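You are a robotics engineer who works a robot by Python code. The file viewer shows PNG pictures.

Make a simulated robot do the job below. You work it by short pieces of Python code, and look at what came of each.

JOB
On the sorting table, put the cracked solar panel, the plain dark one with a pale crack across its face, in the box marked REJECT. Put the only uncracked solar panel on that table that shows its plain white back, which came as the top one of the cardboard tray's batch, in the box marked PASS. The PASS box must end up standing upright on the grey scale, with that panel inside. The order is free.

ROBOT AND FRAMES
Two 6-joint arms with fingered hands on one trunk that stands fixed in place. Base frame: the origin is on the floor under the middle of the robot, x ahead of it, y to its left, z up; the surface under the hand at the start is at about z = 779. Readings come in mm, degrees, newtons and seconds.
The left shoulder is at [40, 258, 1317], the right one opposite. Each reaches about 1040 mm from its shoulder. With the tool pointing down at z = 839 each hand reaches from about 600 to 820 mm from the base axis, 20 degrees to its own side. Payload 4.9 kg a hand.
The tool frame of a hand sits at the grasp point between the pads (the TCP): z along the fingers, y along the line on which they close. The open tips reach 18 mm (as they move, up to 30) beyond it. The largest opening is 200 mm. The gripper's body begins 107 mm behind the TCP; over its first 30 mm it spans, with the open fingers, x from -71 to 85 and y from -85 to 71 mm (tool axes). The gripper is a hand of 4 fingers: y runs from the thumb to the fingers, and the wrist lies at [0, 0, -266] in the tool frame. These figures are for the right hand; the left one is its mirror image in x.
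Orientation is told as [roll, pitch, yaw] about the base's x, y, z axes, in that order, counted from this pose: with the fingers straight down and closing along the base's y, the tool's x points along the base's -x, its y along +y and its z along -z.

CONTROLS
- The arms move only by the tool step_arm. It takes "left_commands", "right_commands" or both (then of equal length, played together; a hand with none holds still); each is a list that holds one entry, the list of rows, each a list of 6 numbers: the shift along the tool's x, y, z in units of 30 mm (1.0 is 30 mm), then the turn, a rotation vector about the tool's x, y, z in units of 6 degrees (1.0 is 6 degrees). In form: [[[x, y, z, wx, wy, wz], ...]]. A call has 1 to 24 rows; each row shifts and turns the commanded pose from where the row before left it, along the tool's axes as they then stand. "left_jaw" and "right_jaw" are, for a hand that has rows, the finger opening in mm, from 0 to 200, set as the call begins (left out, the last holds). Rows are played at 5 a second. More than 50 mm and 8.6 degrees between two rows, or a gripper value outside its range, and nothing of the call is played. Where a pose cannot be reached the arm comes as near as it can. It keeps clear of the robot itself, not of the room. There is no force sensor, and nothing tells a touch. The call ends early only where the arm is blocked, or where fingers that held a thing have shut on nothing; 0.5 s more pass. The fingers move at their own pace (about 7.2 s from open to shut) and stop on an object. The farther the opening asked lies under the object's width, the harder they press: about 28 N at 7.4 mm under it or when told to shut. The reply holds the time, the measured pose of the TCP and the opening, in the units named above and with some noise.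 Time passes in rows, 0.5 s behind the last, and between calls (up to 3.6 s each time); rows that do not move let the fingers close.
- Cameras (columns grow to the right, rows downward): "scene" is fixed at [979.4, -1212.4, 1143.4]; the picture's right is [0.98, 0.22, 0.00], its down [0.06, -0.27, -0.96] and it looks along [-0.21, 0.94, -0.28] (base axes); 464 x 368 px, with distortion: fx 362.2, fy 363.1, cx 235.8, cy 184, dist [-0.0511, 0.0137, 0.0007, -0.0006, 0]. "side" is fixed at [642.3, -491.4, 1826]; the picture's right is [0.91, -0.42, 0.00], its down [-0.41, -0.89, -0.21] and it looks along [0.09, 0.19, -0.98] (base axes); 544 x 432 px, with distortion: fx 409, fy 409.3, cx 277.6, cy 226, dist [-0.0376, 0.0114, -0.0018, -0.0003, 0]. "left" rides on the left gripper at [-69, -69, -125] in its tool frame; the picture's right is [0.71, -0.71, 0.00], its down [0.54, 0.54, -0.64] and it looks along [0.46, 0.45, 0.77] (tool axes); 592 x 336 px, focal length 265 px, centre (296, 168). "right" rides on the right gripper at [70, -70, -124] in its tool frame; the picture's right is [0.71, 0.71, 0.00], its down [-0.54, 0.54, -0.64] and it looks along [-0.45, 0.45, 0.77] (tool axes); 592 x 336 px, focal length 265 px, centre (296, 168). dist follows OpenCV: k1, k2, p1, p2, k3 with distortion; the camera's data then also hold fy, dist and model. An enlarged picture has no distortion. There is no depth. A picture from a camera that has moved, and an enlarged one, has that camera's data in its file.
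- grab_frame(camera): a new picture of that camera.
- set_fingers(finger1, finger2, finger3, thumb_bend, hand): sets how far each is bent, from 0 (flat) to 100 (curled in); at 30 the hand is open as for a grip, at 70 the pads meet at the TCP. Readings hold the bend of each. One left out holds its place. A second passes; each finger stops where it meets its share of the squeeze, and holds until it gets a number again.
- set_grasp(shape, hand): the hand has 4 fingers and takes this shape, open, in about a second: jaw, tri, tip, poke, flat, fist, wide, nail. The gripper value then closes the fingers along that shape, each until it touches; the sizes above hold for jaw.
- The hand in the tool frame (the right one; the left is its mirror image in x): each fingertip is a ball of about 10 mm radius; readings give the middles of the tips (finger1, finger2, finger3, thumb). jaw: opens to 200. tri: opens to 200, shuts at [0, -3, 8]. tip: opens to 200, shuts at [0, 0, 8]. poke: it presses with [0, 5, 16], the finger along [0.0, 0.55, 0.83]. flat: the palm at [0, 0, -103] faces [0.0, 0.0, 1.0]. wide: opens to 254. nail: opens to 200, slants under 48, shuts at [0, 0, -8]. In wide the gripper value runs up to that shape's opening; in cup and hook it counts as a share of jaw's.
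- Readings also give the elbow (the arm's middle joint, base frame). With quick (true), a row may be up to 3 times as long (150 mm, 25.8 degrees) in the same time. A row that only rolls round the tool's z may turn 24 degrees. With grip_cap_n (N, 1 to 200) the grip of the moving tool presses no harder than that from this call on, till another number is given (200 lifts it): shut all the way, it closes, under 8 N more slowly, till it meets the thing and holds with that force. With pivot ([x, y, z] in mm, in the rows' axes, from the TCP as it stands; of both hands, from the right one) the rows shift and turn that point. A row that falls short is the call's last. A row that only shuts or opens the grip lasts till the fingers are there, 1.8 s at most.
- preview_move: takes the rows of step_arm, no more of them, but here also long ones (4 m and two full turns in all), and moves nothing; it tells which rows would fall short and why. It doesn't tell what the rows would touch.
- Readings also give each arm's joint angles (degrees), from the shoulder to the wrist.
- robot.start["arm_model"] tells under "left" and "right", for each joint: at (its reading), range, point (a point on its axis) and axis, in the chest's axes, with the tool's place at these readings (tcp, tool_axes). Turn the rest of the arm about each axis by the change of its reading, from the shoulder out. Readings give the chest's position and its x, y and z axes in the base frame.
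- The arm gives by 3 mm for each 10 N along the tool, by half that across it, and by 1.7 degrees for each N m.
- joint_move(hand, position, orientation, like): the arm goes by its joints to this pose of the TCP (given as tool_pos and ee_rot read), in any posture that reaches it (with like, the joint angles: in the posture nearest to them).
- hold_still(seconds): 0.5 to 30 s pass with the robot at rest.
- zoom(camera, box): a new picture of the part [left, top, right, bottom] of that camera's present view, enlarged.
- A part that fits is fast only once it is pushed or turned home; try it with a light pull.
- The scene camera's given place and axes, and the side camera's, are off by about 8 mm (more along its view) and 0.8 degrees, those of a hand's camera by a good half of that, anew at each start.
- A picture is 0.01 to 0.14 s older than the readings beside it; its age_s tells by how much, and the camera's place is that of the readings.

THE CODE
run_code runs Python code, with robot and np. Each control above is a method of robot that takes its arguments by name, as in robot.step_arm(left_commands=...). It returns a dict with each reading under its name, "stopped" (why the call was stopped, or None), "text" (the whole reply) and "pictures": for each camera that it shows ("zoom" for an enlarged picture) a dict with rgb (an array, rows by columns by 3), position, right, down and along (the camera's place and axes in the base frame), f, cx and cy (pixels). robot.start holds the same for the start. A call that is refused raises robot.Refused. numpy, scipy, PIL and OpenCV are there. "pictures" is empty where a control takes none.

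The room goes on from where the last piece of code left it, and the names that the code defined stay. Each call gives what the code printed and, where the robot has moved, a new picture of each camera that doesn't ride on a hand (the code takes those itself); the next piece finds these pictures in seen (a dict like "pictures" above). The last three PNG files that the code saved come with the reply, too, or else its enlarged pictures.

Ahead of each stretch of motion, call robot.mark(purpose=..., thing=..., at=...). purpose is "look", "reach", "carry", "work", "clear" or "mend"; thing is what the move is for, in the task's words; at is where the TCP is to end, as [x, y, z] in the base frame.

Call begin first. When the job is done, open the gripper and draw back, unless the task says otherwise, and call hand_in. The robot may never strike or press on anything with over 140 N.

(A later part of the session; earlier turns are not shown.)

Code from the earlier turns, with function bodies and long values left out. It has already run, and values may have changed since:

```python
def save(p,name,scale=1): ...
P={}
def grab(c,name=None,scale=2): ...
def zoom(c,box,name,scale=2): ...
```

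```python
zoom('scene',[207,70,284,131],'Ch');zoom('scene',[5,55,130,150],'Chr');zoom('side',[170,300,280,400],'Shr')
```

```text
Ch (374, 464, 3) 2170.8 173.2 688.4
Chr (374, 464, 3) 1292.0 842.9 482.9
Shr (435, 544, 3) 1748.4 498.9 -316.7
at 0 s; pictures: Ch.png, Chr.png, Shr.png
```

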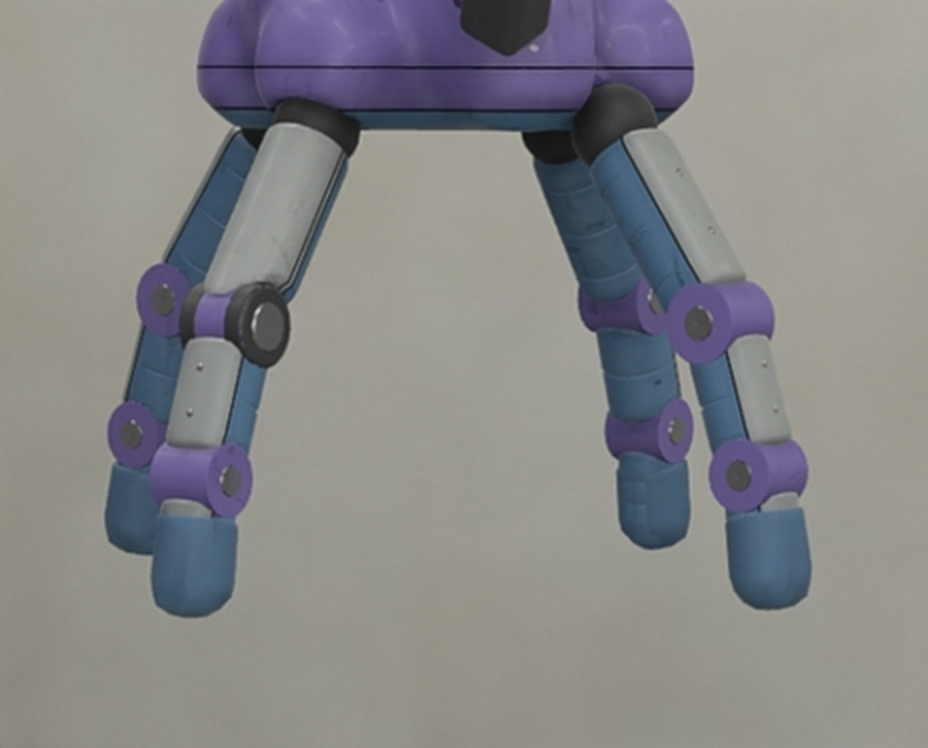

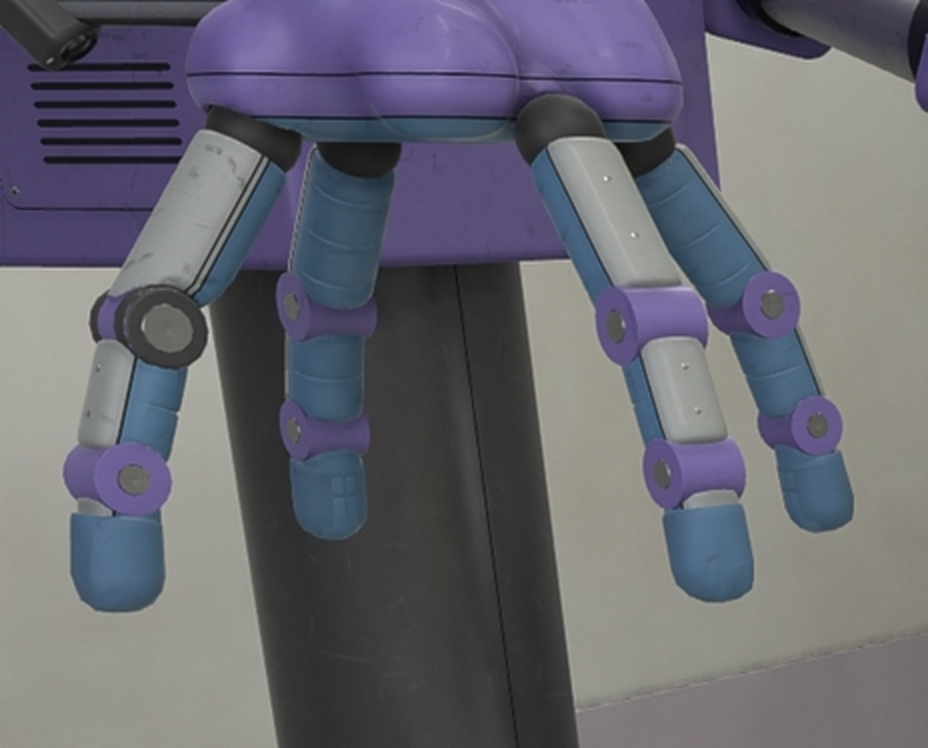

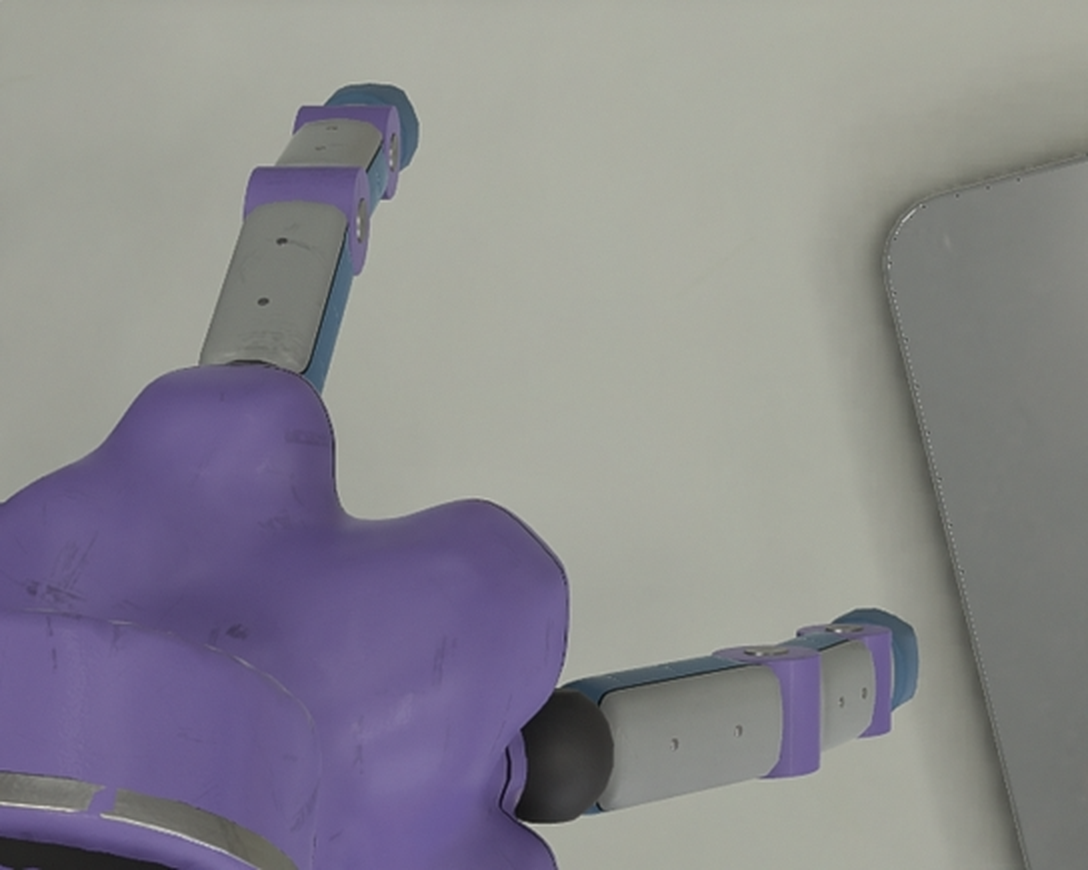

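```python
from scipy.spatial.transform import Rotation as Rot
from scipy.optimize import least_squares
np.set_printoptions(precision=1,suppress=True,linewidth=160)
R0=np.diag([-1.,1,-1])
def Rtool(rpy): return Rot.from_euler('xyz',rpy,degrees=True).as_matrix()@R0
def rpy(R): return Rot.from_matrix(R@R0.T).as_euler('xyz',degrees=True)
st=robot.start
CAM={'S':'side','C':'scene','R':'right','L':'left'}
def camR(p):
    M=np.array([p['right'],p['down'],p['along']]).T
    u,_,vt=np.linalg.svd(M); return u@vt
def campose(name,corr):
    p=P[name];c=corr[name[0]];Rc=camR(p)
    return np.array(p['position'])+Rc@c[:3], Rc@Rot.from_rotvec(np.radians(c[3:])).as_matrix()
def proj(name,X,corr):
    p=P[name];t,Rc=campose(name,corr)
    q=Rc.T@(np.array(X,float)-t);x,y=q[0]/q[2],q[1]/q[2]
    if 'dist' in p:
        k1,k2,p1,p2,k3=p['dist'];r2=x*x+y*y;s=1+k1*r2+k2*r2*r2
        x,y=x*s+2*p1*x*y+p2*(r2+2*x*x),y*s+p1*(r2+2*y*y)+2*p2*x*y
    return 2*np.array([p['f']*x+p['cx'],p.get('fy',p['f'])*y+p['cy']])
def onz(name,uv,z,corr):
    r=least_squares(lambda xy:proj(name,[xy[0],xy[1],z],corr)-uv,ray0(name,uv,z,corr)[:2]);return np.array([*r.x,z])
def ray0(name,uv,z,corr):
    p=P[name];t,Rc=campose(name,corr);d=Rc@np.array([(uv[0]/2-p['cx'])/p['f'],(uv[1]/2-p['cy'])/p['f'],1]);return t+d*(z-t[2])/d[2]
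obs={
'w1':dict(Sw=(247,484),Cw=(146,279),Rp=(324,400)),'w2':dict(Sw=(478,234),Cw=(489,260),Rp=(331,495)),
'w3':dict(Sw=(770,471),Cw=(706,392),Rp=(124,498)),'w4':dict(Sw=(538,728),Cw=(334,411),Rp=(101,402)),
'T_tray':dict(Sw=(378,638),Cw=(324,632),Rp=(211,265)),
'p1':dict(Sp=(198,221),Cp=(293,185)),'p2':dict(Sp=(741,100),Cp=(768,241)),'p3':dict(Sp=(899,612),Cp=(677,381),Rp=(588,333)),'p4':dict(Sp=(346,738),Cp=(161,314),Rp=(807,179)),
'T_p3':dict(Sp=(851,693),Cp=(664,582),Rp=(575,200)),'T_p1':dict(Sp=(177,320),Rp=(1056,141)),
'r1':dict(Sr=(214,169),Cr=(415,175),Rc=(871,375)),'r2':dict(Sr=(805,92),Cr=(825,251),Rc=(551,589),Sc=(721,793),Cc=(369,311)),
'r3':dict(Sr=(880,679),Cr=(521,399),Rc=(276,432)),'r4':dict(Sr=(276,759),Cr=(82,308),Rc=(592,172)),
'T_r3':dict(Sr=(885,709),Cr=(526,612),Rc=(261,326)),'T_r4':dict(Sr=(303,785),Cr=(94,508),Rc=(550,69)),
'c1':dict(Sc=(533,196),Cc=(601,315),Rc=(836,616)),'c2':dict(Sc=(800,415),Cc=(666,408)),'c4':dict(Sc=(298,452),Rc=(888,477)),
'ci1':dict(Sc=(535,218),Cc=(590,320),Rc=(829,613)),'ci2':dict(Sc=(775,414),Cc=(647,402)),'ci4':dict(Sc=(322,450),Rc=(874,486)),
'd1':dict(Ss=(493,675),Cs=(247,388),Rs=(390,230)),'d2':dict(Ss=(674,626),Cs=(414,431),Rs=(349,365)),'d3':dict(Ss=(693,702),Cs=(356,474),Rs=(280,336)),'d4':dict(Ss=(513,753),Cs=(189,427),Rs=(315,195)),
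'T_corner':dict(Cr=(252,62),S0=(274,329),L0=(905,254)),'T_s1':dict(Sc=(715,130),Cc=(757,337)),'T_s2':dict(Sc=(803,629),Cc=(551,466)),
}
def tips(r,h): 
    return np.array(r[h+'_tool_pos'])+np.array(r[h+'_fingertips'])@Rtool(r[h+'_ee_rot']).T
zero={k:np.zeros(6) for k in 'SCRL'}
tl,tr=tips(st,'left'),tips(st,'right')
for n,t in [('Ch',tl),('Chr',tr),('Sh',tl),('Shr',tr)]:
    print(n,[proj(n,x,zero) for x in t])
known=[('Ch',tl[0],(769,570),5),('Ch',tl[1],(654,514),5),('Ch',tl[2],(141,519),5),('Ch',tl[3],(193,579),5),
('Chr',tr[0],(331,505),5),('Chr',tr[1],(820,499),5),('Chr',tr[2],(711,563),5),('Chr',tr[3],(118,570),5),
('Sh',tl[0],(972,335),8),('Sh',tl[2],(137,338),8),('Sh',tl[3],(543,722),8),('Shr',tr[1],(373,130),8),('Shr',tr[2],(872,658),8)]
def BA(verbose=True,ztab=(779,2)):
    names=list(obs)
    def unpack(x):
        corr={k:x[6*i:6*i+6] for i,k in enumerate('SCRL')};return corr,x[24],{n:x[25+3*i:28+3*i] for i,n in enumerate(names)}
    def res(x):
        corr,zt,X=unpack(x);r=[]
        for k in 'SCRL':
            s=1 if k in 'SC' else .55
            r+=list(corr[k]/(s*np.array([5,5,8,.5,.5,.5])))
        r.append((zt-ztab[0])/ztab[1])
        for n in names:
            for im,uv in obs[n].items(): r+=list((proj(im,X[n],corr)-uv)/2.0)
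            if n.startswith('T_'): r.append((X[n][2]-zt)/.5)
        for im,x3,uv,s in known: r+=list((proj(im,x3,corr)-uv)/s)
        return np.array(r)
    x0=np.concatenate([np.zeros(24),[779]]+[ray0(*list(obs[n].items())[0],800,zero) for n in names])
    s=least_squares(res,x0,loss='soft_l1',x_scale='jac');corr,zt,X=unpack(s.x)
    if verbose:
        for k in corr: print(k,np.round(corr[k],2).tolist())
        print('zt',zt,'cost',s.cost)
        for n in names: print(n,X[n],{im:np.round(proj(im,X[n],corr)-uv,1).tolist() for im,uv in obs[n].items()})
        for im,x3,uv,s_ in known: print(im,proj(im,x3,corr)-uv)
    return corr,zt,X
corr,zt,X=BA()
```

```text
Ch [array([801.5, 596. ]), array([685.1, 539.3]), array([173. , 545.7]), array([227.3, 604.5])]
Chr [array([342.5, 519.6]), array([828. , 512.5]), array([722.3, 573.9]), array([127. , 587.7])]
Sh [array([917.7, 276.6]), array([510.4, -91.4]), array([ 78.7, 278.1]), array([490. , 667.3])]
Shr [array([-230.7,  629.7]), array([298.8,  98.2]), array([795.2, 624.6]), array([ 258.3, 1192. ])]
S [-7.36, -2.3, -6.24, 0.53, -0.45, 0.22]
C [2.23, -1.56, -10.09, -0.48, 0.3, -0.08]
R [1.24, 5.97, 4.31, -0.38, -0.4, 0.43]
L [-1.62, 1.28, 3.11, -0.11, -0.18, 0.04]
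zt 778.3139180692727 cost 21.855978481665645
w1 [1098.1 -314.3  841.7] {'Sw': [-1.0, -0.3], 'Cw': [0.2, 0.4], 'Rp': [-1.4, 0.9]}
w2 [1171.7 -286.   842.1] {'Sw': [1.3, -0.8], 'Cw': [-1.4, 0.3], 'Rp': [-0.3, -0.5]}
w3 [1200.7 -359.9  842. ] {'Sw': [0.4, -0.0], 'Cw': [-0.1, -0.3], 'Rp': [0.1, -0.9]}
w4 [1126.5 -388.6  842.1] {'Sw': [-0.8, 0.6], 'Cw': [0.4, 0.6], 'Rp': [0.5, 3.0]}
T_tray [1136.6 -348.2  778.2] {'Sw': [0.4, -0.1], 'Cw': [-0.2, -0.5], 'Rp': [-0.3, -0.5]}
p1 [947.8 -86.1 828.1] {'Sp': [0.6, -0.4], 'Cp': [-0.9, 0.3]}
p2 [1069.6 -112.   828.4] {'Sp': [0.1, -0.1], 'Cp': [-0.1, 0.0]}
p3 [1043.1 -233.8  828.7] {'Sp': [-1.9, 0.3], 'Cp': [1.9, -1.0], 'Rp': [-1.2, -0.8]}
p4 [ 922.2 -208.4  828.3] {'Sp': [0.4, 0.7], 'Cp': [0.8, -1.0], 'Rp': [1.1, -1.3]}
T_p3 [1044.1 -233.7  778.5] {'Sp': [-2.7, 0.7], 'Cp': [2.1, 0.5], 'Rp': [-0.1, 0.8]}
T_p1 [947.5 -86.3 778.3] {'Sp': [-0.2, -0.2], 'Rp': [-0.4, -0.1]}
r1 [ 604.7 -213.7  827.9] {'Sr': [-0.1, -0.2], 'Cr': [-0.4, 0.3], 'Rc': [-0.2, 0.4]}
r2 [ 723.6 -251.7  827.9] {'Sr': [-0.3, 0.3], 'Cr': [1.2, 0.2], 'Rc': [-0.6, 0.9], 'Sc': [-0.6, -0.1], 'Cc': [-0.6, 0.2]}
r3 [ 685.5 -370.3  828.1] {'Sr': [1.9, -0.6], 'Cr': [-3.0, 0.6], 'Rc': [1.3, 0.7]}
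r4 [ 566.8 -332.6  828.1] {'Sr': [0.4, 0.3], 'Cr': [0.8, -0.7], 'Rc': [0.4, -1.3]}
T_r3 [ 685.8 -370.6  778.3] {'Sr': [-0.1, -0.8], 'Cr': [-0.4, -0.0], 'Rc': [-1.2, -0.2]}
T_r4 [ 566.4 -332.3  778.3] {'Sr': [0.3, -0.2], 'Cr': [-0.1, -0.2], 'Rc': [-0.0, -0.4]}
c1 [748.3 -96.5 780.2] {'Sc': [0.1, -0.0], 'Cc': [-0.4, 0.7], 'Rc': [0.3, 1.1]}
c2 [ 780.8 -169.1  780. ] {'Sc': [0.5, -0.4], 'Cc': [-0.7, 0.1]}
c4 [ 675.7 -129.   780. ] {'Sc': [0.1, 0.0], 'Rc': [0.2, -0.0]}
ci1 [ 746.5 -101.6  780.5] {'Sc': [-0.0, -0.1], 'Cc': [0.2, -0.5], 'Rc': [-0.3, -0.8]}
ci2 [ 775.6 -166.8  780.5] {'Sc': [-0.2, 0.2], 'Cc': [0.4, -0.1]}
ci4 [ 680.8 -131.1  780.6] {'Sc': [0.4, 0.2], 'Rc': [0.7, -0.1]}
d1 [ 605.7 -676.   796.1] {'Ss': [-0.3, 0.6], 'Cs': [0.9, -0.1], 'Rs': [-0.0, -0.3]}
d2 [ 664.8 -687.3  796.1] {'Ss': [-0.3, 0.3], 'Cs': [-0.3, 0.4], 'Rs': [0.3, 1.0]}
d3 [ 660.1 -710.5  795.9] {'Ss': [0.3, 0.8], 'Cs': [0.4, -0.2], 'Rs': [0.6, -0.3]}
d4 [ 601.5 -699.4  796.1] {'Ss': [0.1, -0.3], 'Cs': [-0.8, 0.2], 'Rs': [0.2, 0.6]}
T_corner [451.4  50.1 778.5] {'Cr': [-0.1, 0.7], 'S0': [-0.1, 0.6], 'L0': [-0.6, 0.5]}
T_s1 [792.5 -99.1 778.2] {'Sc': [0.4, -0.1], 'Cc': [-0.5, -0.5]}
T_s2 [ 760.4 -213.9  778.2] {'Sc': [0.3, -0.0], 'Cc': [-0.3, -0.5]}
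Ch [-1.1  1.8]
Ch [-0.1 -0.2]
Ch [3.7 0.1]
Ch [4.9 0.2]
Chr [ 1.9 -0.8]
Chr [-4.5 -0.9]
Chr [ 0.5 -2.4]
Chr [3.  3.3]
Sh [-3.8 -5.7]
Sh [ 2.5 -1.9]
Sh [ 4.2 -4.1]
Shr [-5.   8.1]
Shr [-8.7  3.9]
at 0 s; pictures: none, as the robot has not moved
```

```python
zoom('side',[364,250,544,432],'Sa');zoom('side',[384,60,544,260],'Sb');zoom('scene',[0,230,240,368],'Ca')
```

```text
Sa (435, 544, 3) 950.9 -128.3 -56.0
Sb (435, 544, 3) 875.7 -75.2 360.5
Ca (374, 464, 3) 681.1 455.8 3.8
at 0 s; pictures: Sa.png, Sb.png, Ca.png
```

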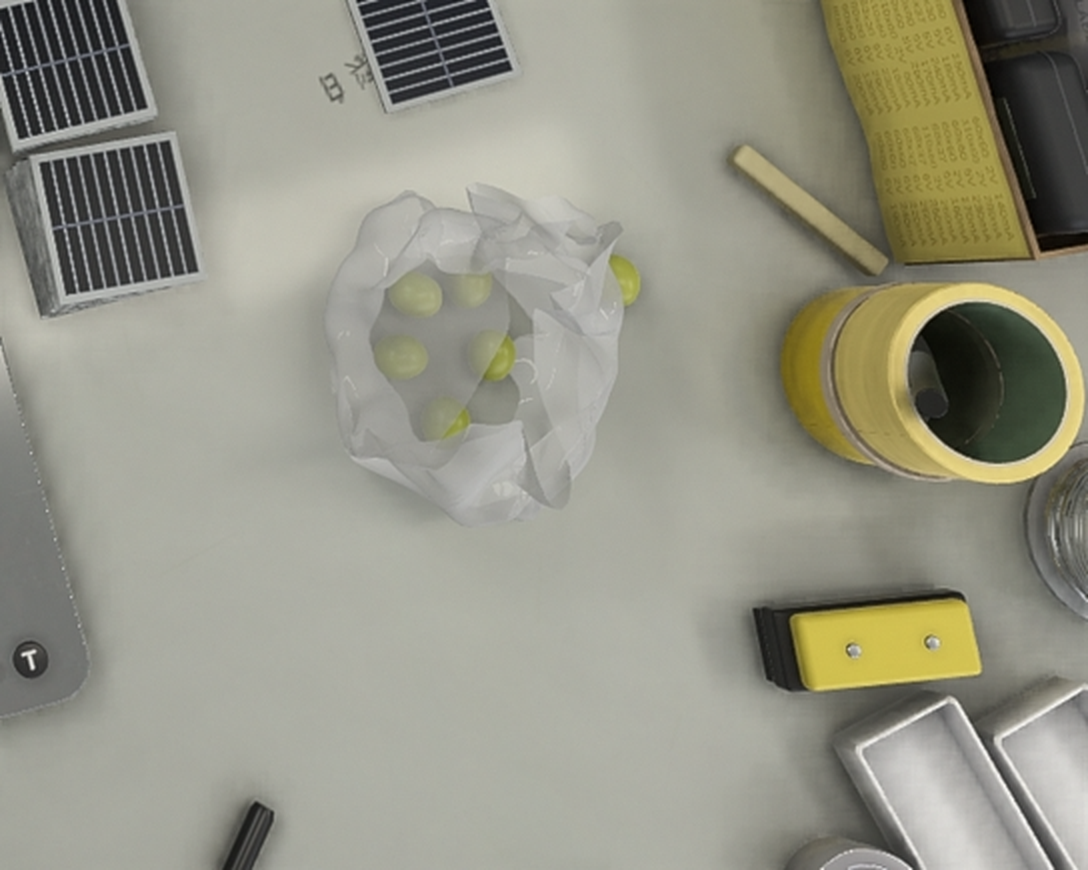

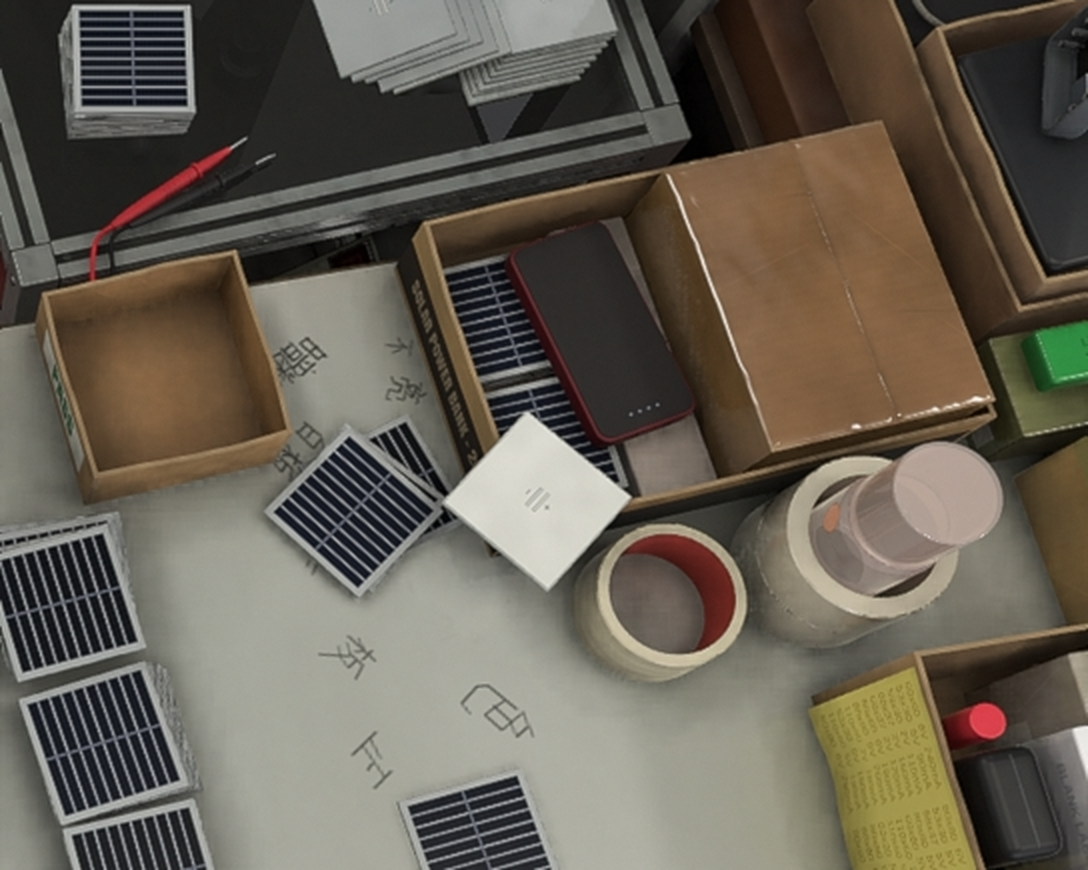

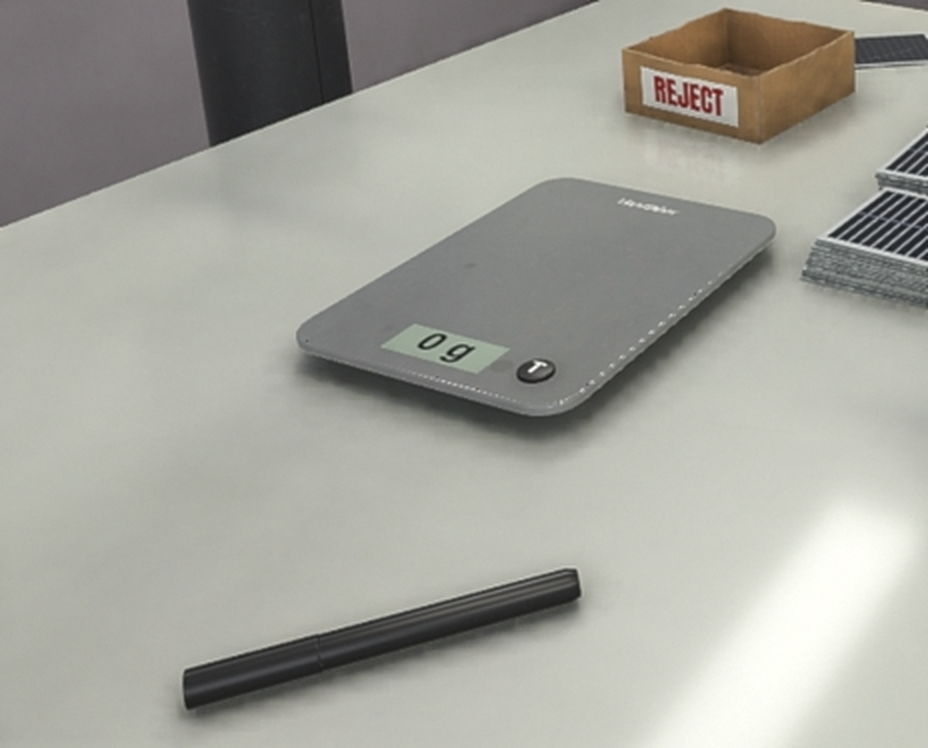

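```python
zoom('scene',[300,180,464,368],'Cb');zoom('side',[290,160,450,330],'Sd');zoom('scene',[195,175,370,325],'Cd')
```

```text
Cb (374, 464, 3) 701.5 -9.0 8.0
Sd (435, 544, 3) 1038.6 35.1 168.1
Cd (374, 464, 3) 893.0 114.7 22.3
at 0 s; pictures: Cb.png, Sd.png, Cd.png
```

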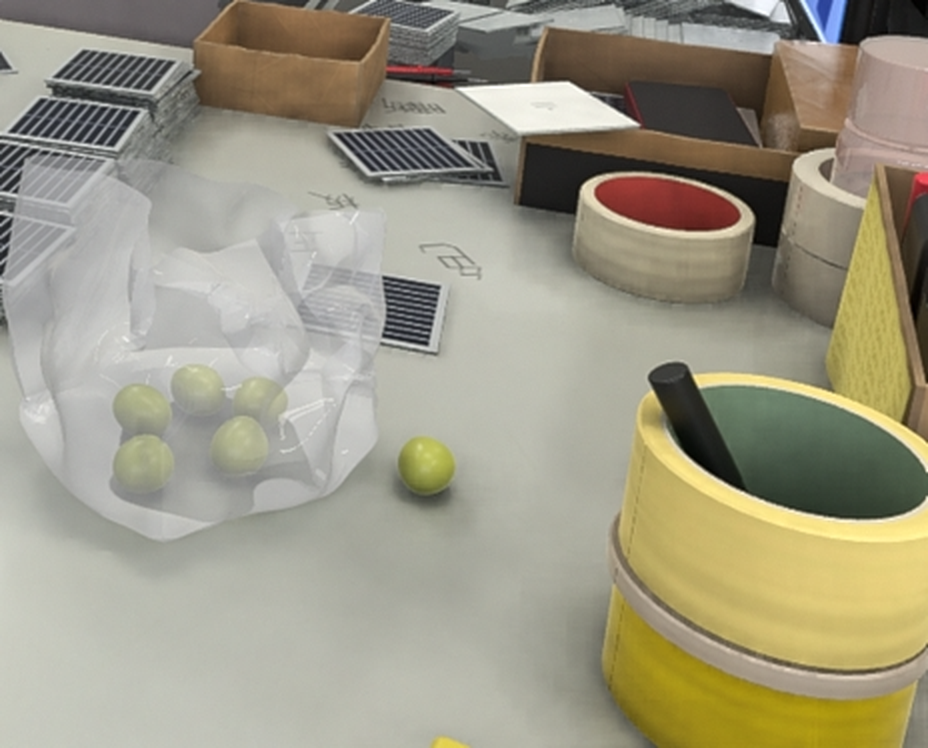

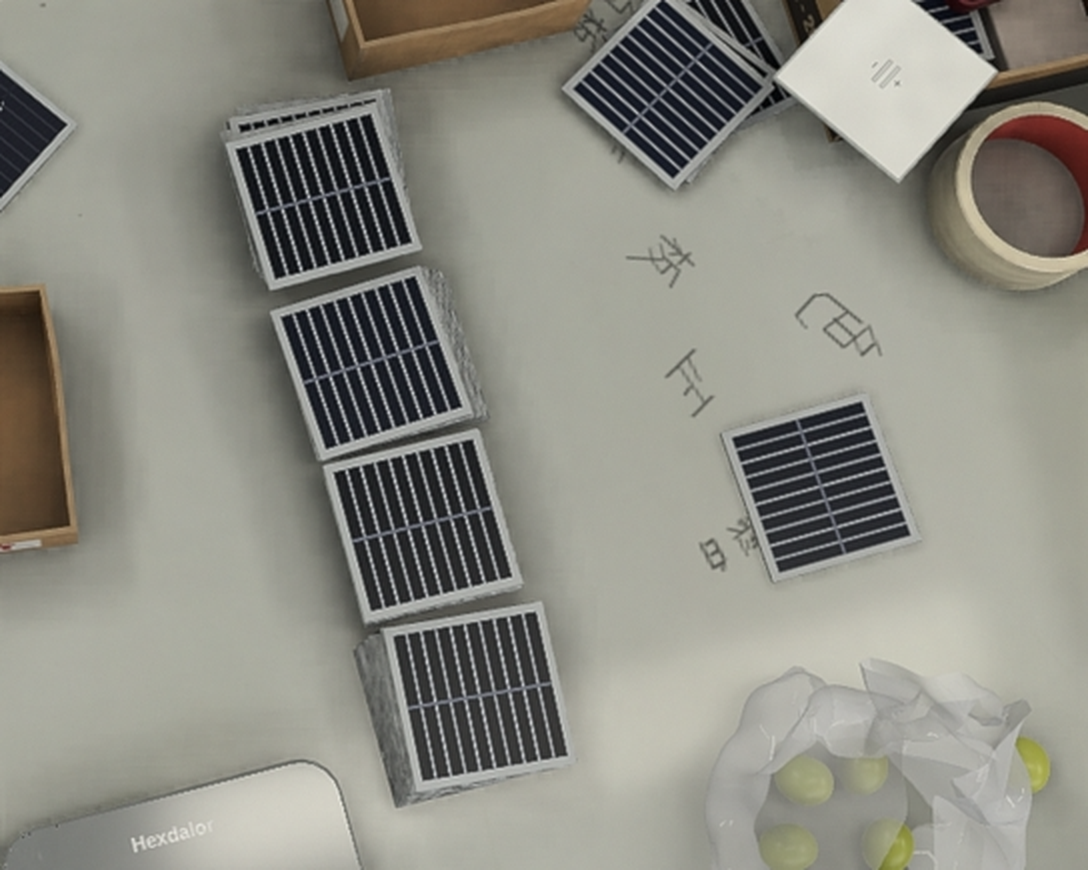

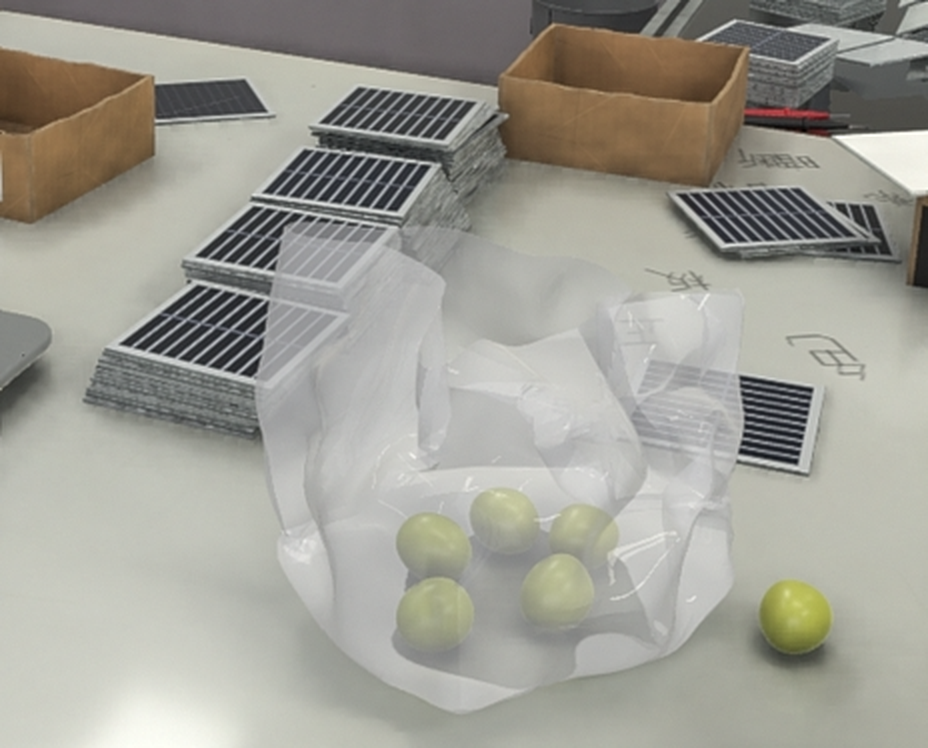

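```python
AM=st['arm_model'];CH=np.array([0,0,1317.])
def fk(h,q,full=False):
    m=AM[h];R=np.eye(3);t=np.zeros(3);pts=[]
    for i in range(7):
        a=np.array(m['axis'][i]);p=np.array(m['point'][i])
        pts.append(R@p+t+CH)
        if np.linalg.norm(a)<.5: continue
        Ri=Rot.from_rotvec(a/np.linalg.norm(a)*np.radians(q[i]-m['at'][i])).as_matrix()
        t=t+R@(p-Ri@p);R=R@Ri
    pos=R@np.array(m['tcp'])+t+CH;Rt=R@np.array(m['tool_axes']).T
    return (pos,Rt,pts) if full else (pos,Rt)
for h in ['left','right']:
    print(fk(h,st[h+'_joint angles'])[0],rpy(fk(h,st[h+'_joint angles'])[1]))
    for e in [2,5,10,15,20,30,40]:
        q=list(AM[h]['at']);q[3]=e;_,_,pts=fk(h,q,True);print(h,e,np.linalg.norm(pts[5]-pts[1]))
def row(p0,Ra,p1,Rb):
    return list(Ra.T@(np.array(p1)-p0)/30)+list(np.degrees(Rot.from_matrix(Ra.T@Rb).as_rotvec())/6)
p0=np.array(st['right_tool_pos']);Ra=Rtool(st['right_ee_rot'])
for tgt,o in [([1110,-350,845],[0,-66,0]),([1000,-330,845],[0,-64,0]),([960,-330,845],[0,-63,0]),([940,-150,830],[0,-62,7])]:
    r=robot.preview_move(right_commands=[[row(p0,Ra,tgt,Rtool(o))]]);print(tgt,r['text'])
print(r.keys())
print('pen',onz('Ca',(186,690),784,corr),onz('Ca',(578,583),784,corr),onz('Sa',(262,806),784,corr))
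```

```text
[ 736.9   11.1 1027.2] [ -0.   -0.  -24.9]
left 2 772.0349403975378
left 5 773.1327885188263
left 10 773.7860392469132
left 15 772.9678322471342
left 20 770.679729759229
left 30 761.7141124714905
left 40 746.9576377360297
[ 461.  -524.4 1055.3] [  0.   -0.1 -24.9]
right 2 772.0324427177998
right 5 773.1306219354514
right 10 773.7844246188876
right 15 772.9667688277091
right 20 770.6792157370584
right 30 761.7146874590773
right 40 746.95928126553
[1110, -350, 845] right hand would fall short: row 1 (row 1: joint 4 at its end (1 is at the shoulder); short by 668.0 mm and 66.0 degrees; no clear posture reaches the last pose from here)
right fingertips at the last pose, as now bent (base frame): [[1074.0, -351.0, 742.0], [1119.0, -242.0, 841.0], [1163.0, -351.0, 941.0], [1118.0, -461.0, 841.0]]
[1000, -330, 845] right hand would fall short: row 1 (row 1: joint 4 at its end (1 is at the shoulder); short by 565.0 mm and 63.0 degrees; no clear posture reaches the last pose from here)
right fingertips at the last pose, as now bent (base frame): [[960.0, -331.0, 743.0], [1008.0, -222.0, 841.0], [1056.0, -331.0, 939.0], [1008.0, -441.0, 841.0]]
[960, -330, 845] right hand would fall short: row 1 (row 1: joint 4 at its end (1 is at the shoulder); short by 529.0 mm and 61.0 degrees; another posture of the arm reaches the last pose)
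right fingertips at the last pose, as now bent (base frame): [[919.0, -331.0, 744.0], [968.0, -222.0, 841.0], [1018.0, -331.0, 938.0], [968.0, -441.0, 841.0]]
[940, -150, 830] right hand would fall short: row 1 (row 1: joint 4 at its end (1 is at the shoulder); short by 600.0 mm and 63.0 degrees; another posture of the arm reaches the last pose)
right fingertips at the last pose, as now bent (base frame): [[898.0, -156.0, 730.0], [935.0, -42.0, 826.0], [999.0, -144.0, 922.0], [962.0, -259.0, 826.0]]
dict_keys(['stopped', 'text', 'right hand would fall short', 'right fingertips at the last pose, as now bent (base frame)', 'pictures'])
pen [ 654.9 -899.4  784. ] [ 763.6 -819.7  784. ] [ 762.1 -818.3  784. ]
at 0 s; pictures: scene, side
```

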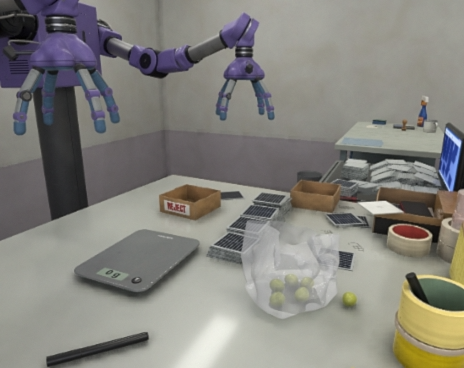

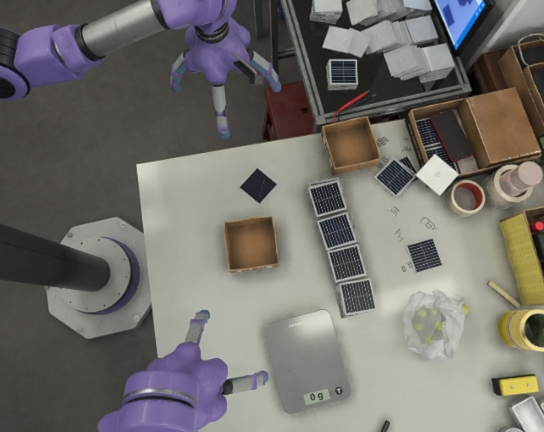

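```python
zoom('side',[362,142,452,214],'Sq');zoom('scene',[312,190,389,251],'Cq');zoom('right',[240,258,338,314],'Rq')
```

```text
Sq (435, 544, 3) 2440.4 -504.5 504.7
Cq (374, 464, 3) 2140.4 -451.5 -30.5
Rq (336, 592, 3) 1590.1 338.0 -540.0
at 0 s; pictures: Sq.png, Cq.png, Rq.png
```

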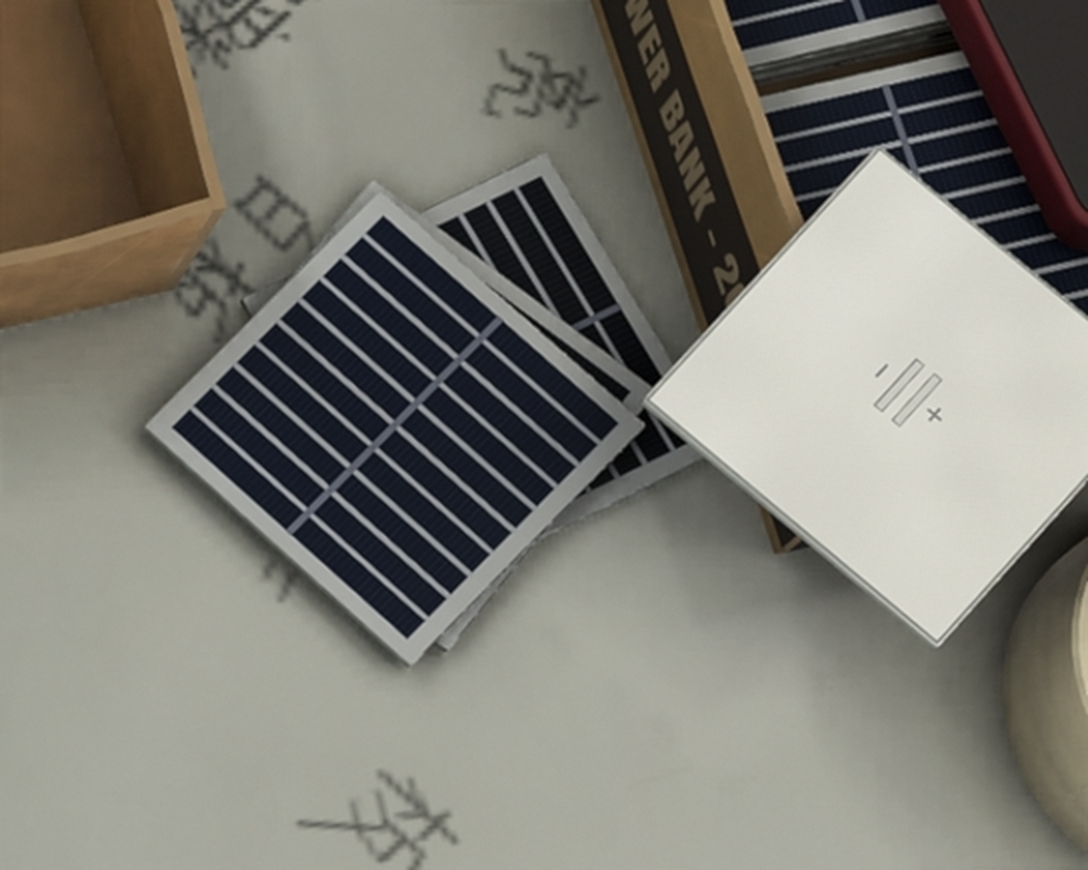

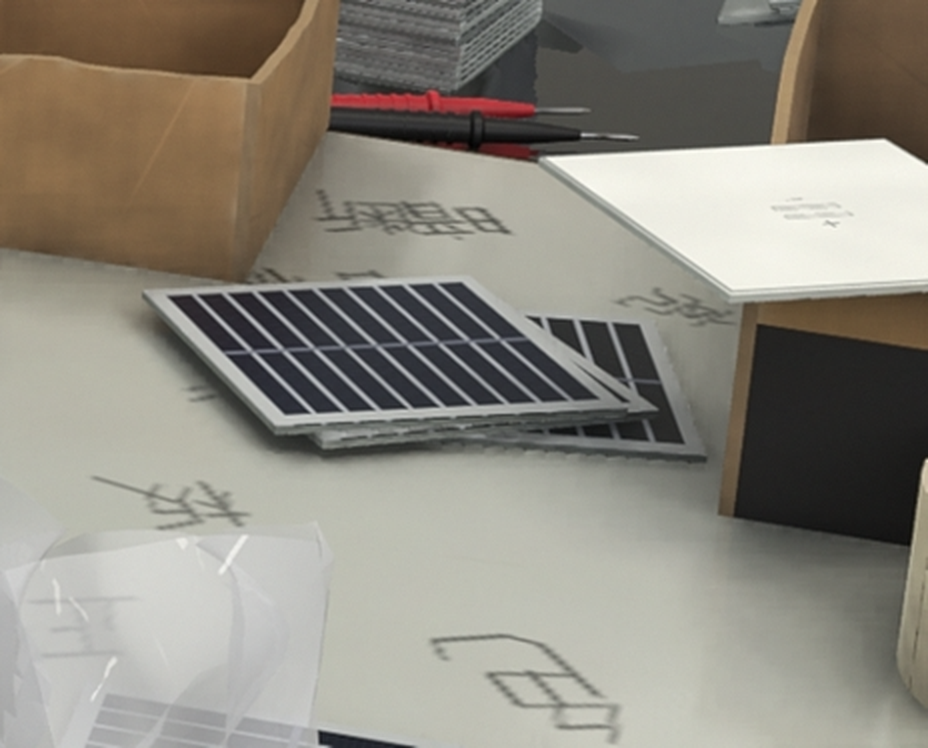

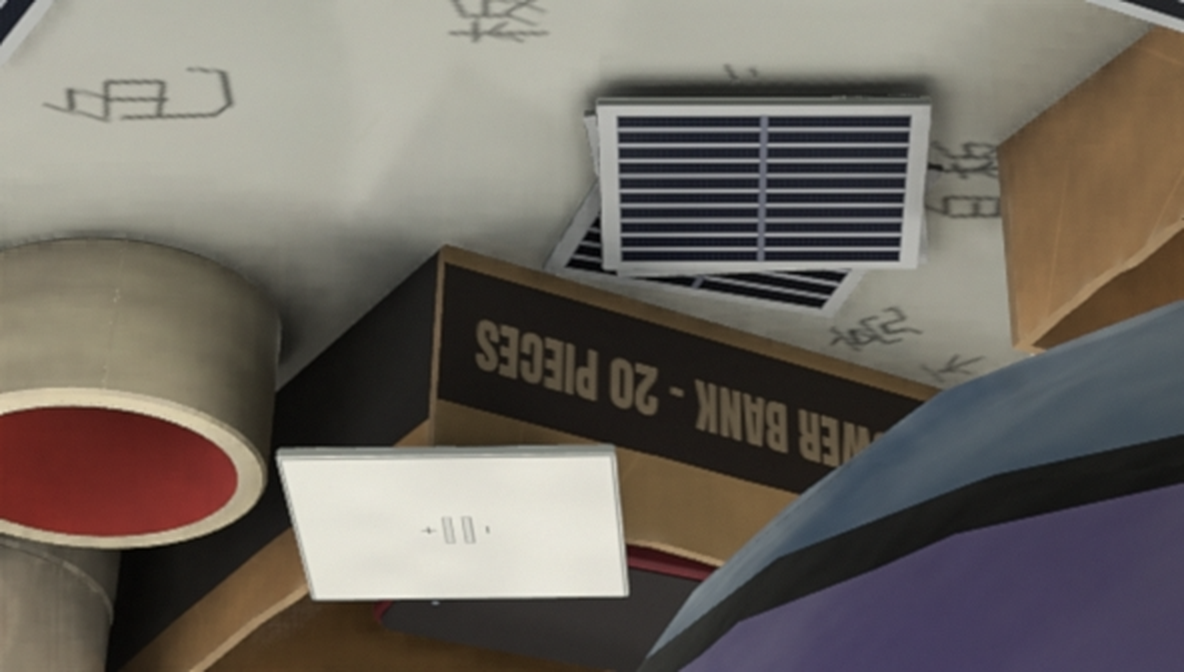

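```python
zoom('side',[285,172,385,256],'St');zoom('scene',[218,182,298,246],'Ct');zoom('right',[205,172,375,270],'Rt')
```

```text
St (435, 544, 3) 2114.0 -25.7 279.5
Ct (374, 464, 3) 2095.1 102.9 13.4
Rt (336, 592, 3) 908.6 316.6 -13.7
at 0 s; pictures: St.png, Ct.png, Rt.png
```

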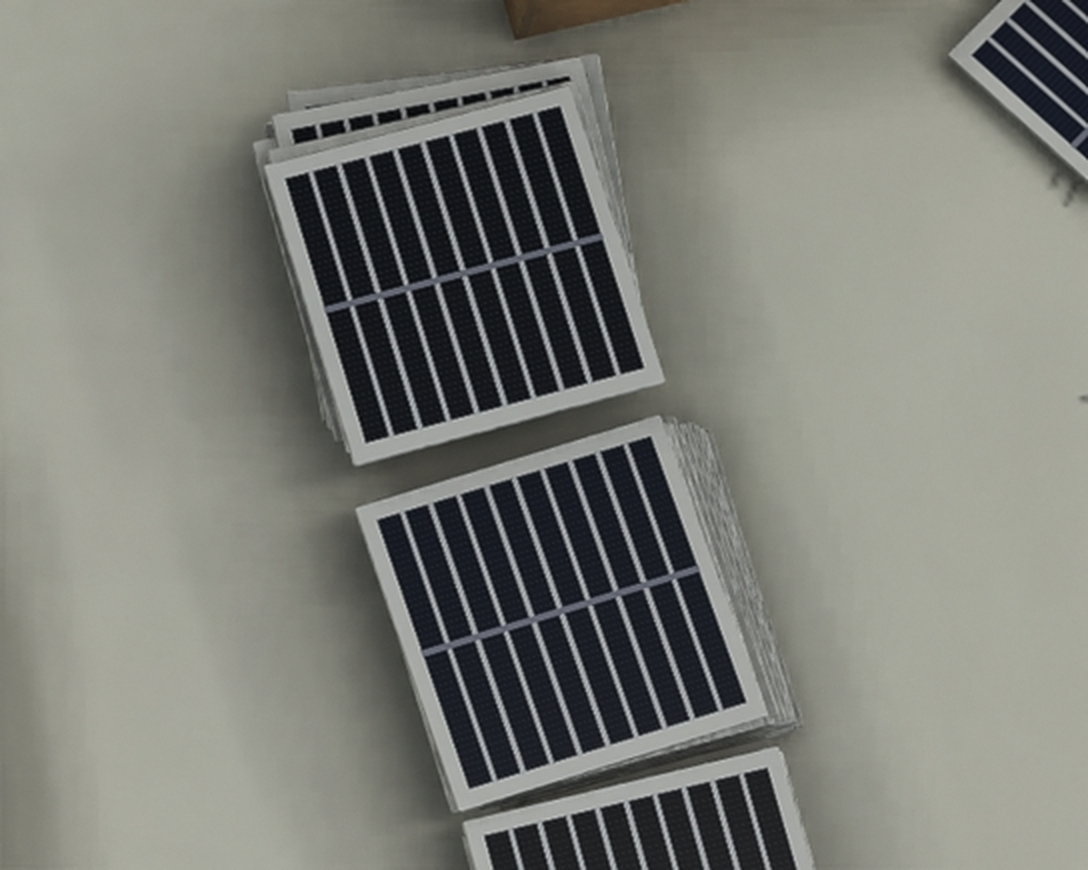

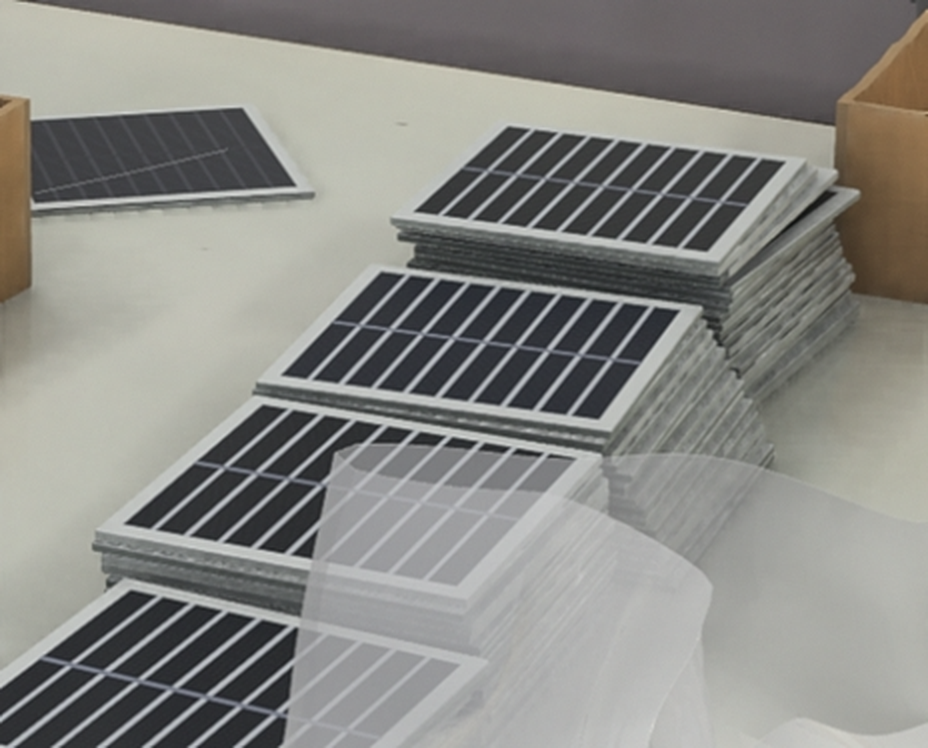

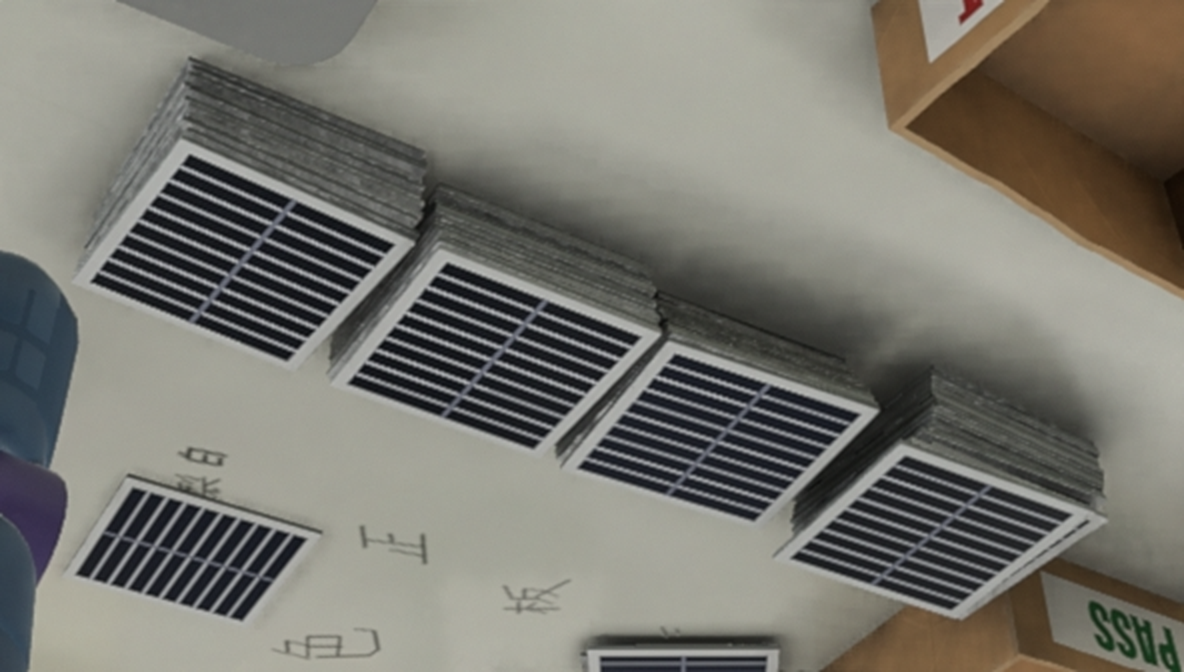

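```python
def tri(**o):
    im,uv=list(o.items())[0]
    r=least_squares(lambda x:np.concatenate([proj(i,x,corr)-u for i,u in o.items()]),ray0(im,uv,800,corr))
    return r.x,round(float(np.abs(r.fun).max()),1)
T0=X['T_tray'][:2]
a=onz('Sq',(592,2),zt,corr);b=onz('Sq',(778,553),zt,corr);print('tray wall',a,b,np.degrees(np.arctan2(*(a-b)[1::-1])))
vv=(a-b)[:2]/np.linalg.norm((a-b)[:2]);uu=np.array([vv[1],-vv[0]])
def uv_(x): d=np.array(x)[:2]-T0;return np.array([d@uu,d@vv,x[2]])
for n,o in dict(q1=dict(Sq=(146,427),Cq=(143,291),Rq=(931,105)),q2=dict(Sq=(383,192),Cq=(470,277),Rq=(917,268)),q3=dict(Sq=(644,425),Cq=(629,408),Rq=(603,269)),q4=dict(Sq=(411,664),Cq=(276,427),Rq=(597,104)),
 qb2=dict(Sq=(545,154),Cq=(654,318),Rq=(833,315)),qb3=dict(Cq=(707,455),Rq=(544,270)),qm3=dict(Sq=(655,388),Cq=(657,408),Rq=(617,275)),
 a1=dict(St=(265,165),Ct=(503,121),Rt=(1083,518)),a2=dict(St=(570,90),Ct=(803,158),Rt=(953,615)),a3=dict(St=(664,380),Ct=(720,263),Rt=(775,556)),a4=dict(St=(356,462),Ct=(391,217),Rt=(908,445)),
 b1=dict(St=(356,510),Ct=(374,266),Rt=(878,410)),b2=dict(St=(660,417),Ct=(701,307),Rt=(757,526)),b3=dict(St=(768,715),Ct=(609,430),Rt=(562,466)),b4=dict(St=(459,809),Ct=(256,383),Rt=(669,342)),
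 e1=dict(St=(463,822),Ct=(254,396),Rt=(660,334)),e2=dict(St=(779,749),Ct=(603,455),Rt=(539,456)),e4=dict(Ct=(94,530),Rt=(442,251)),
 f1=dict(Sd=(381,629),Ct=(124,581),Rt=(412,243)),f2=dict(Sd=(541,602),Ct=(488,661),Rt=(293,368)),f3=dict(Sd=(576,762),Rt=(75,280)),f4=dict(Sd=(415,791),Rt=(185,141)),
 trayfar=dict(Cw=(417,92),Sb=(423,222)),
 ).items():
    x,e=tri(**o);X[n]=x;print(n,x,e,uv_(x))
for n in ['w1','w2','w3','w4']: print(n,uv_(X[n]))
for z in [839.5,836,830]:
    print(z,'rim',[uv_(onz('Sq',p,z,corr)) for p in [(699,0),(724,0),(803,221),(785,240)]],[uv_(onz('Sw',p,z,corr)) for p in [(780,473),(760,505),(1080,405),(1080,430)]])
print('table',[onz('S0',p,zt,corr) for p in [(274,329),(300,590),(314,712),(640,268)]])
print('scale',[onz('Ss',p,796,corr) for p in [(190,145),(682,17),(866,692),(355,835),(758,645)]])
try:
    import mujoco;print('mujoco',mujoco.__version__)
except Exception as e: print(e)
```

```text
tray wall [1164.3 -213.6  778.3] [1136.7 -348.1  778.3] 78.39713924826563
q1 [1020.  -262.1  784.9] 0.5 [-131.5   60.9  784.9]
q2 [1095.1 -235.3  784.9] 1.7 [-63.3 102.3 784.9]
q3 [1121.8 -309.9  785. ] 1.9 [-22.2  34.5 785. ]
q4 [1047.1 -336.7  784.5] 0.9 [-90.   -6.7 784.5]
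qb2 [1135.4 -242.   780.3] 1.8 [-22.5 103.8 780.3]
qb3 [1137.1 -321.1  780.1] 0.6 [ -4.9  26.6 780.1]
qm3 [1128.9 -303.3  782.7] 2.7 [-16.6  42.5 782.7]
a1 [ 839.4 -223.7  822.5] 5.4 [-316.1   62.2  822.5]
a2 [ 915.9 -237.9  822.3] 2.1 [-238.3   63.7  822.3]
a3 [ 903.3 -314.4  820.9] 1.9 [-235.3  -13.8  820.9]
a4 [ 824.8 -300.3  821.5] 3.7 [-315.1  -15.8  821.5]
b1 [ 822.  -310.   812.2] 1.6 [-315.9  -25.8  812.2]
b2 [ 900.1 -321.4  812.4] 2.6 [-237.   -21.2  812.4]
b3 [ 889.1 -399.2  812.3] 3.0 [-232.1  -99.8  812.3]
b4 [ 810.8 -388.1  812.2] 1.2 [-311.1 -104.6  812.2]
e1 [ 810.7 -391.1  810.1] 1.0 [-310.5 -107.6  810.1]
e2 [ 888.7 -407.7  810. ] 2.0 [-230.8 -108.1  810. ]
e4 [ 794.5 -468.6  810.2] 2.2 [-310.9 -186.8  810.2]
f1 [ 802.3 -476.1  803. ] 3.0 [-301.8 -192.5  803. ]
f2 [ 878.4 -496.9  802.9] 2.5 [-222.9 -197.6  802.9]
f3 [ 857.6 -572.6  801.5] 0.1 [-228.1 -275.9  801.5]
f4 [ 780.4 -551.2  804.1] 0.2 [-308.1 -270.5  804.1]
trayfar [1177.8 -149.5  839.9] 0.3 [  0.4 202.9 839.9]
w1 [-44.5  25.5 841.7]
w2 [ 21.9  68.  842.1]
w3 [ 65.2   1.4 842. ]
w4 [ -1.7 -41.6 842.1]
839.5 rim [array([ -4. , 110.6, 839.5]), array([  1.3, 109.3, 839.5]), array([  1.9,  56.5, 839.5]), array([ -3.2,  53.2, 839.5])] [array([ 68.3,   1.1, 839.5]), array([ 61.8,  -4.8, 839.5]), array([136. ,   0.4, 839.5]), array([134.1,  -5. , 839.5])]
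836 rim [array([ -2.4, 111.8, 836. ]), array([  2.9, 110.5, 836. ]), array([  3.5,  57.5, 836. ]), array([ -1.6,  54.3, 836. ])] [array([ 70.2,   1.9, 836. ]), array([ 63.6,  -4. , 836. ]), array([138.1,   1.2, 836. ]), array([136.2,  -4.2, 836. ])]
830 rim [array([  0.4, 113.9, 830. ]), array([  5.7, 112.6, 830. ]), array([  6.3,  59.3, 830. ]), array([  1.2,  56. , 830. ])] [array([ 73.4,   3.4, 830. ]), array([ 66.8,  -2.6, 830. ]), array([141.7,   2.7, 830. ]), array([139.8,  -2.8, 830. ])]
table [array([451.8,  50.9, 778.3]), array([ 354.9, -295.4,  778.3]), array([ 315.2, -442.9,  778.3]), array([946.1, -84.7, 778.3])]
scale [array([ 587.2, -484.8,  796. ]), array([ 753.7, -517.1,  796. ]), array([ 711.5, -731. ,  796. ]), array([ 545.5, -700. ,  796. ]), array([ 686.7, -703.8,  796. ])]
mujoco 3.10.0
at 0 s; pictures: none, as the robot has not moved
```

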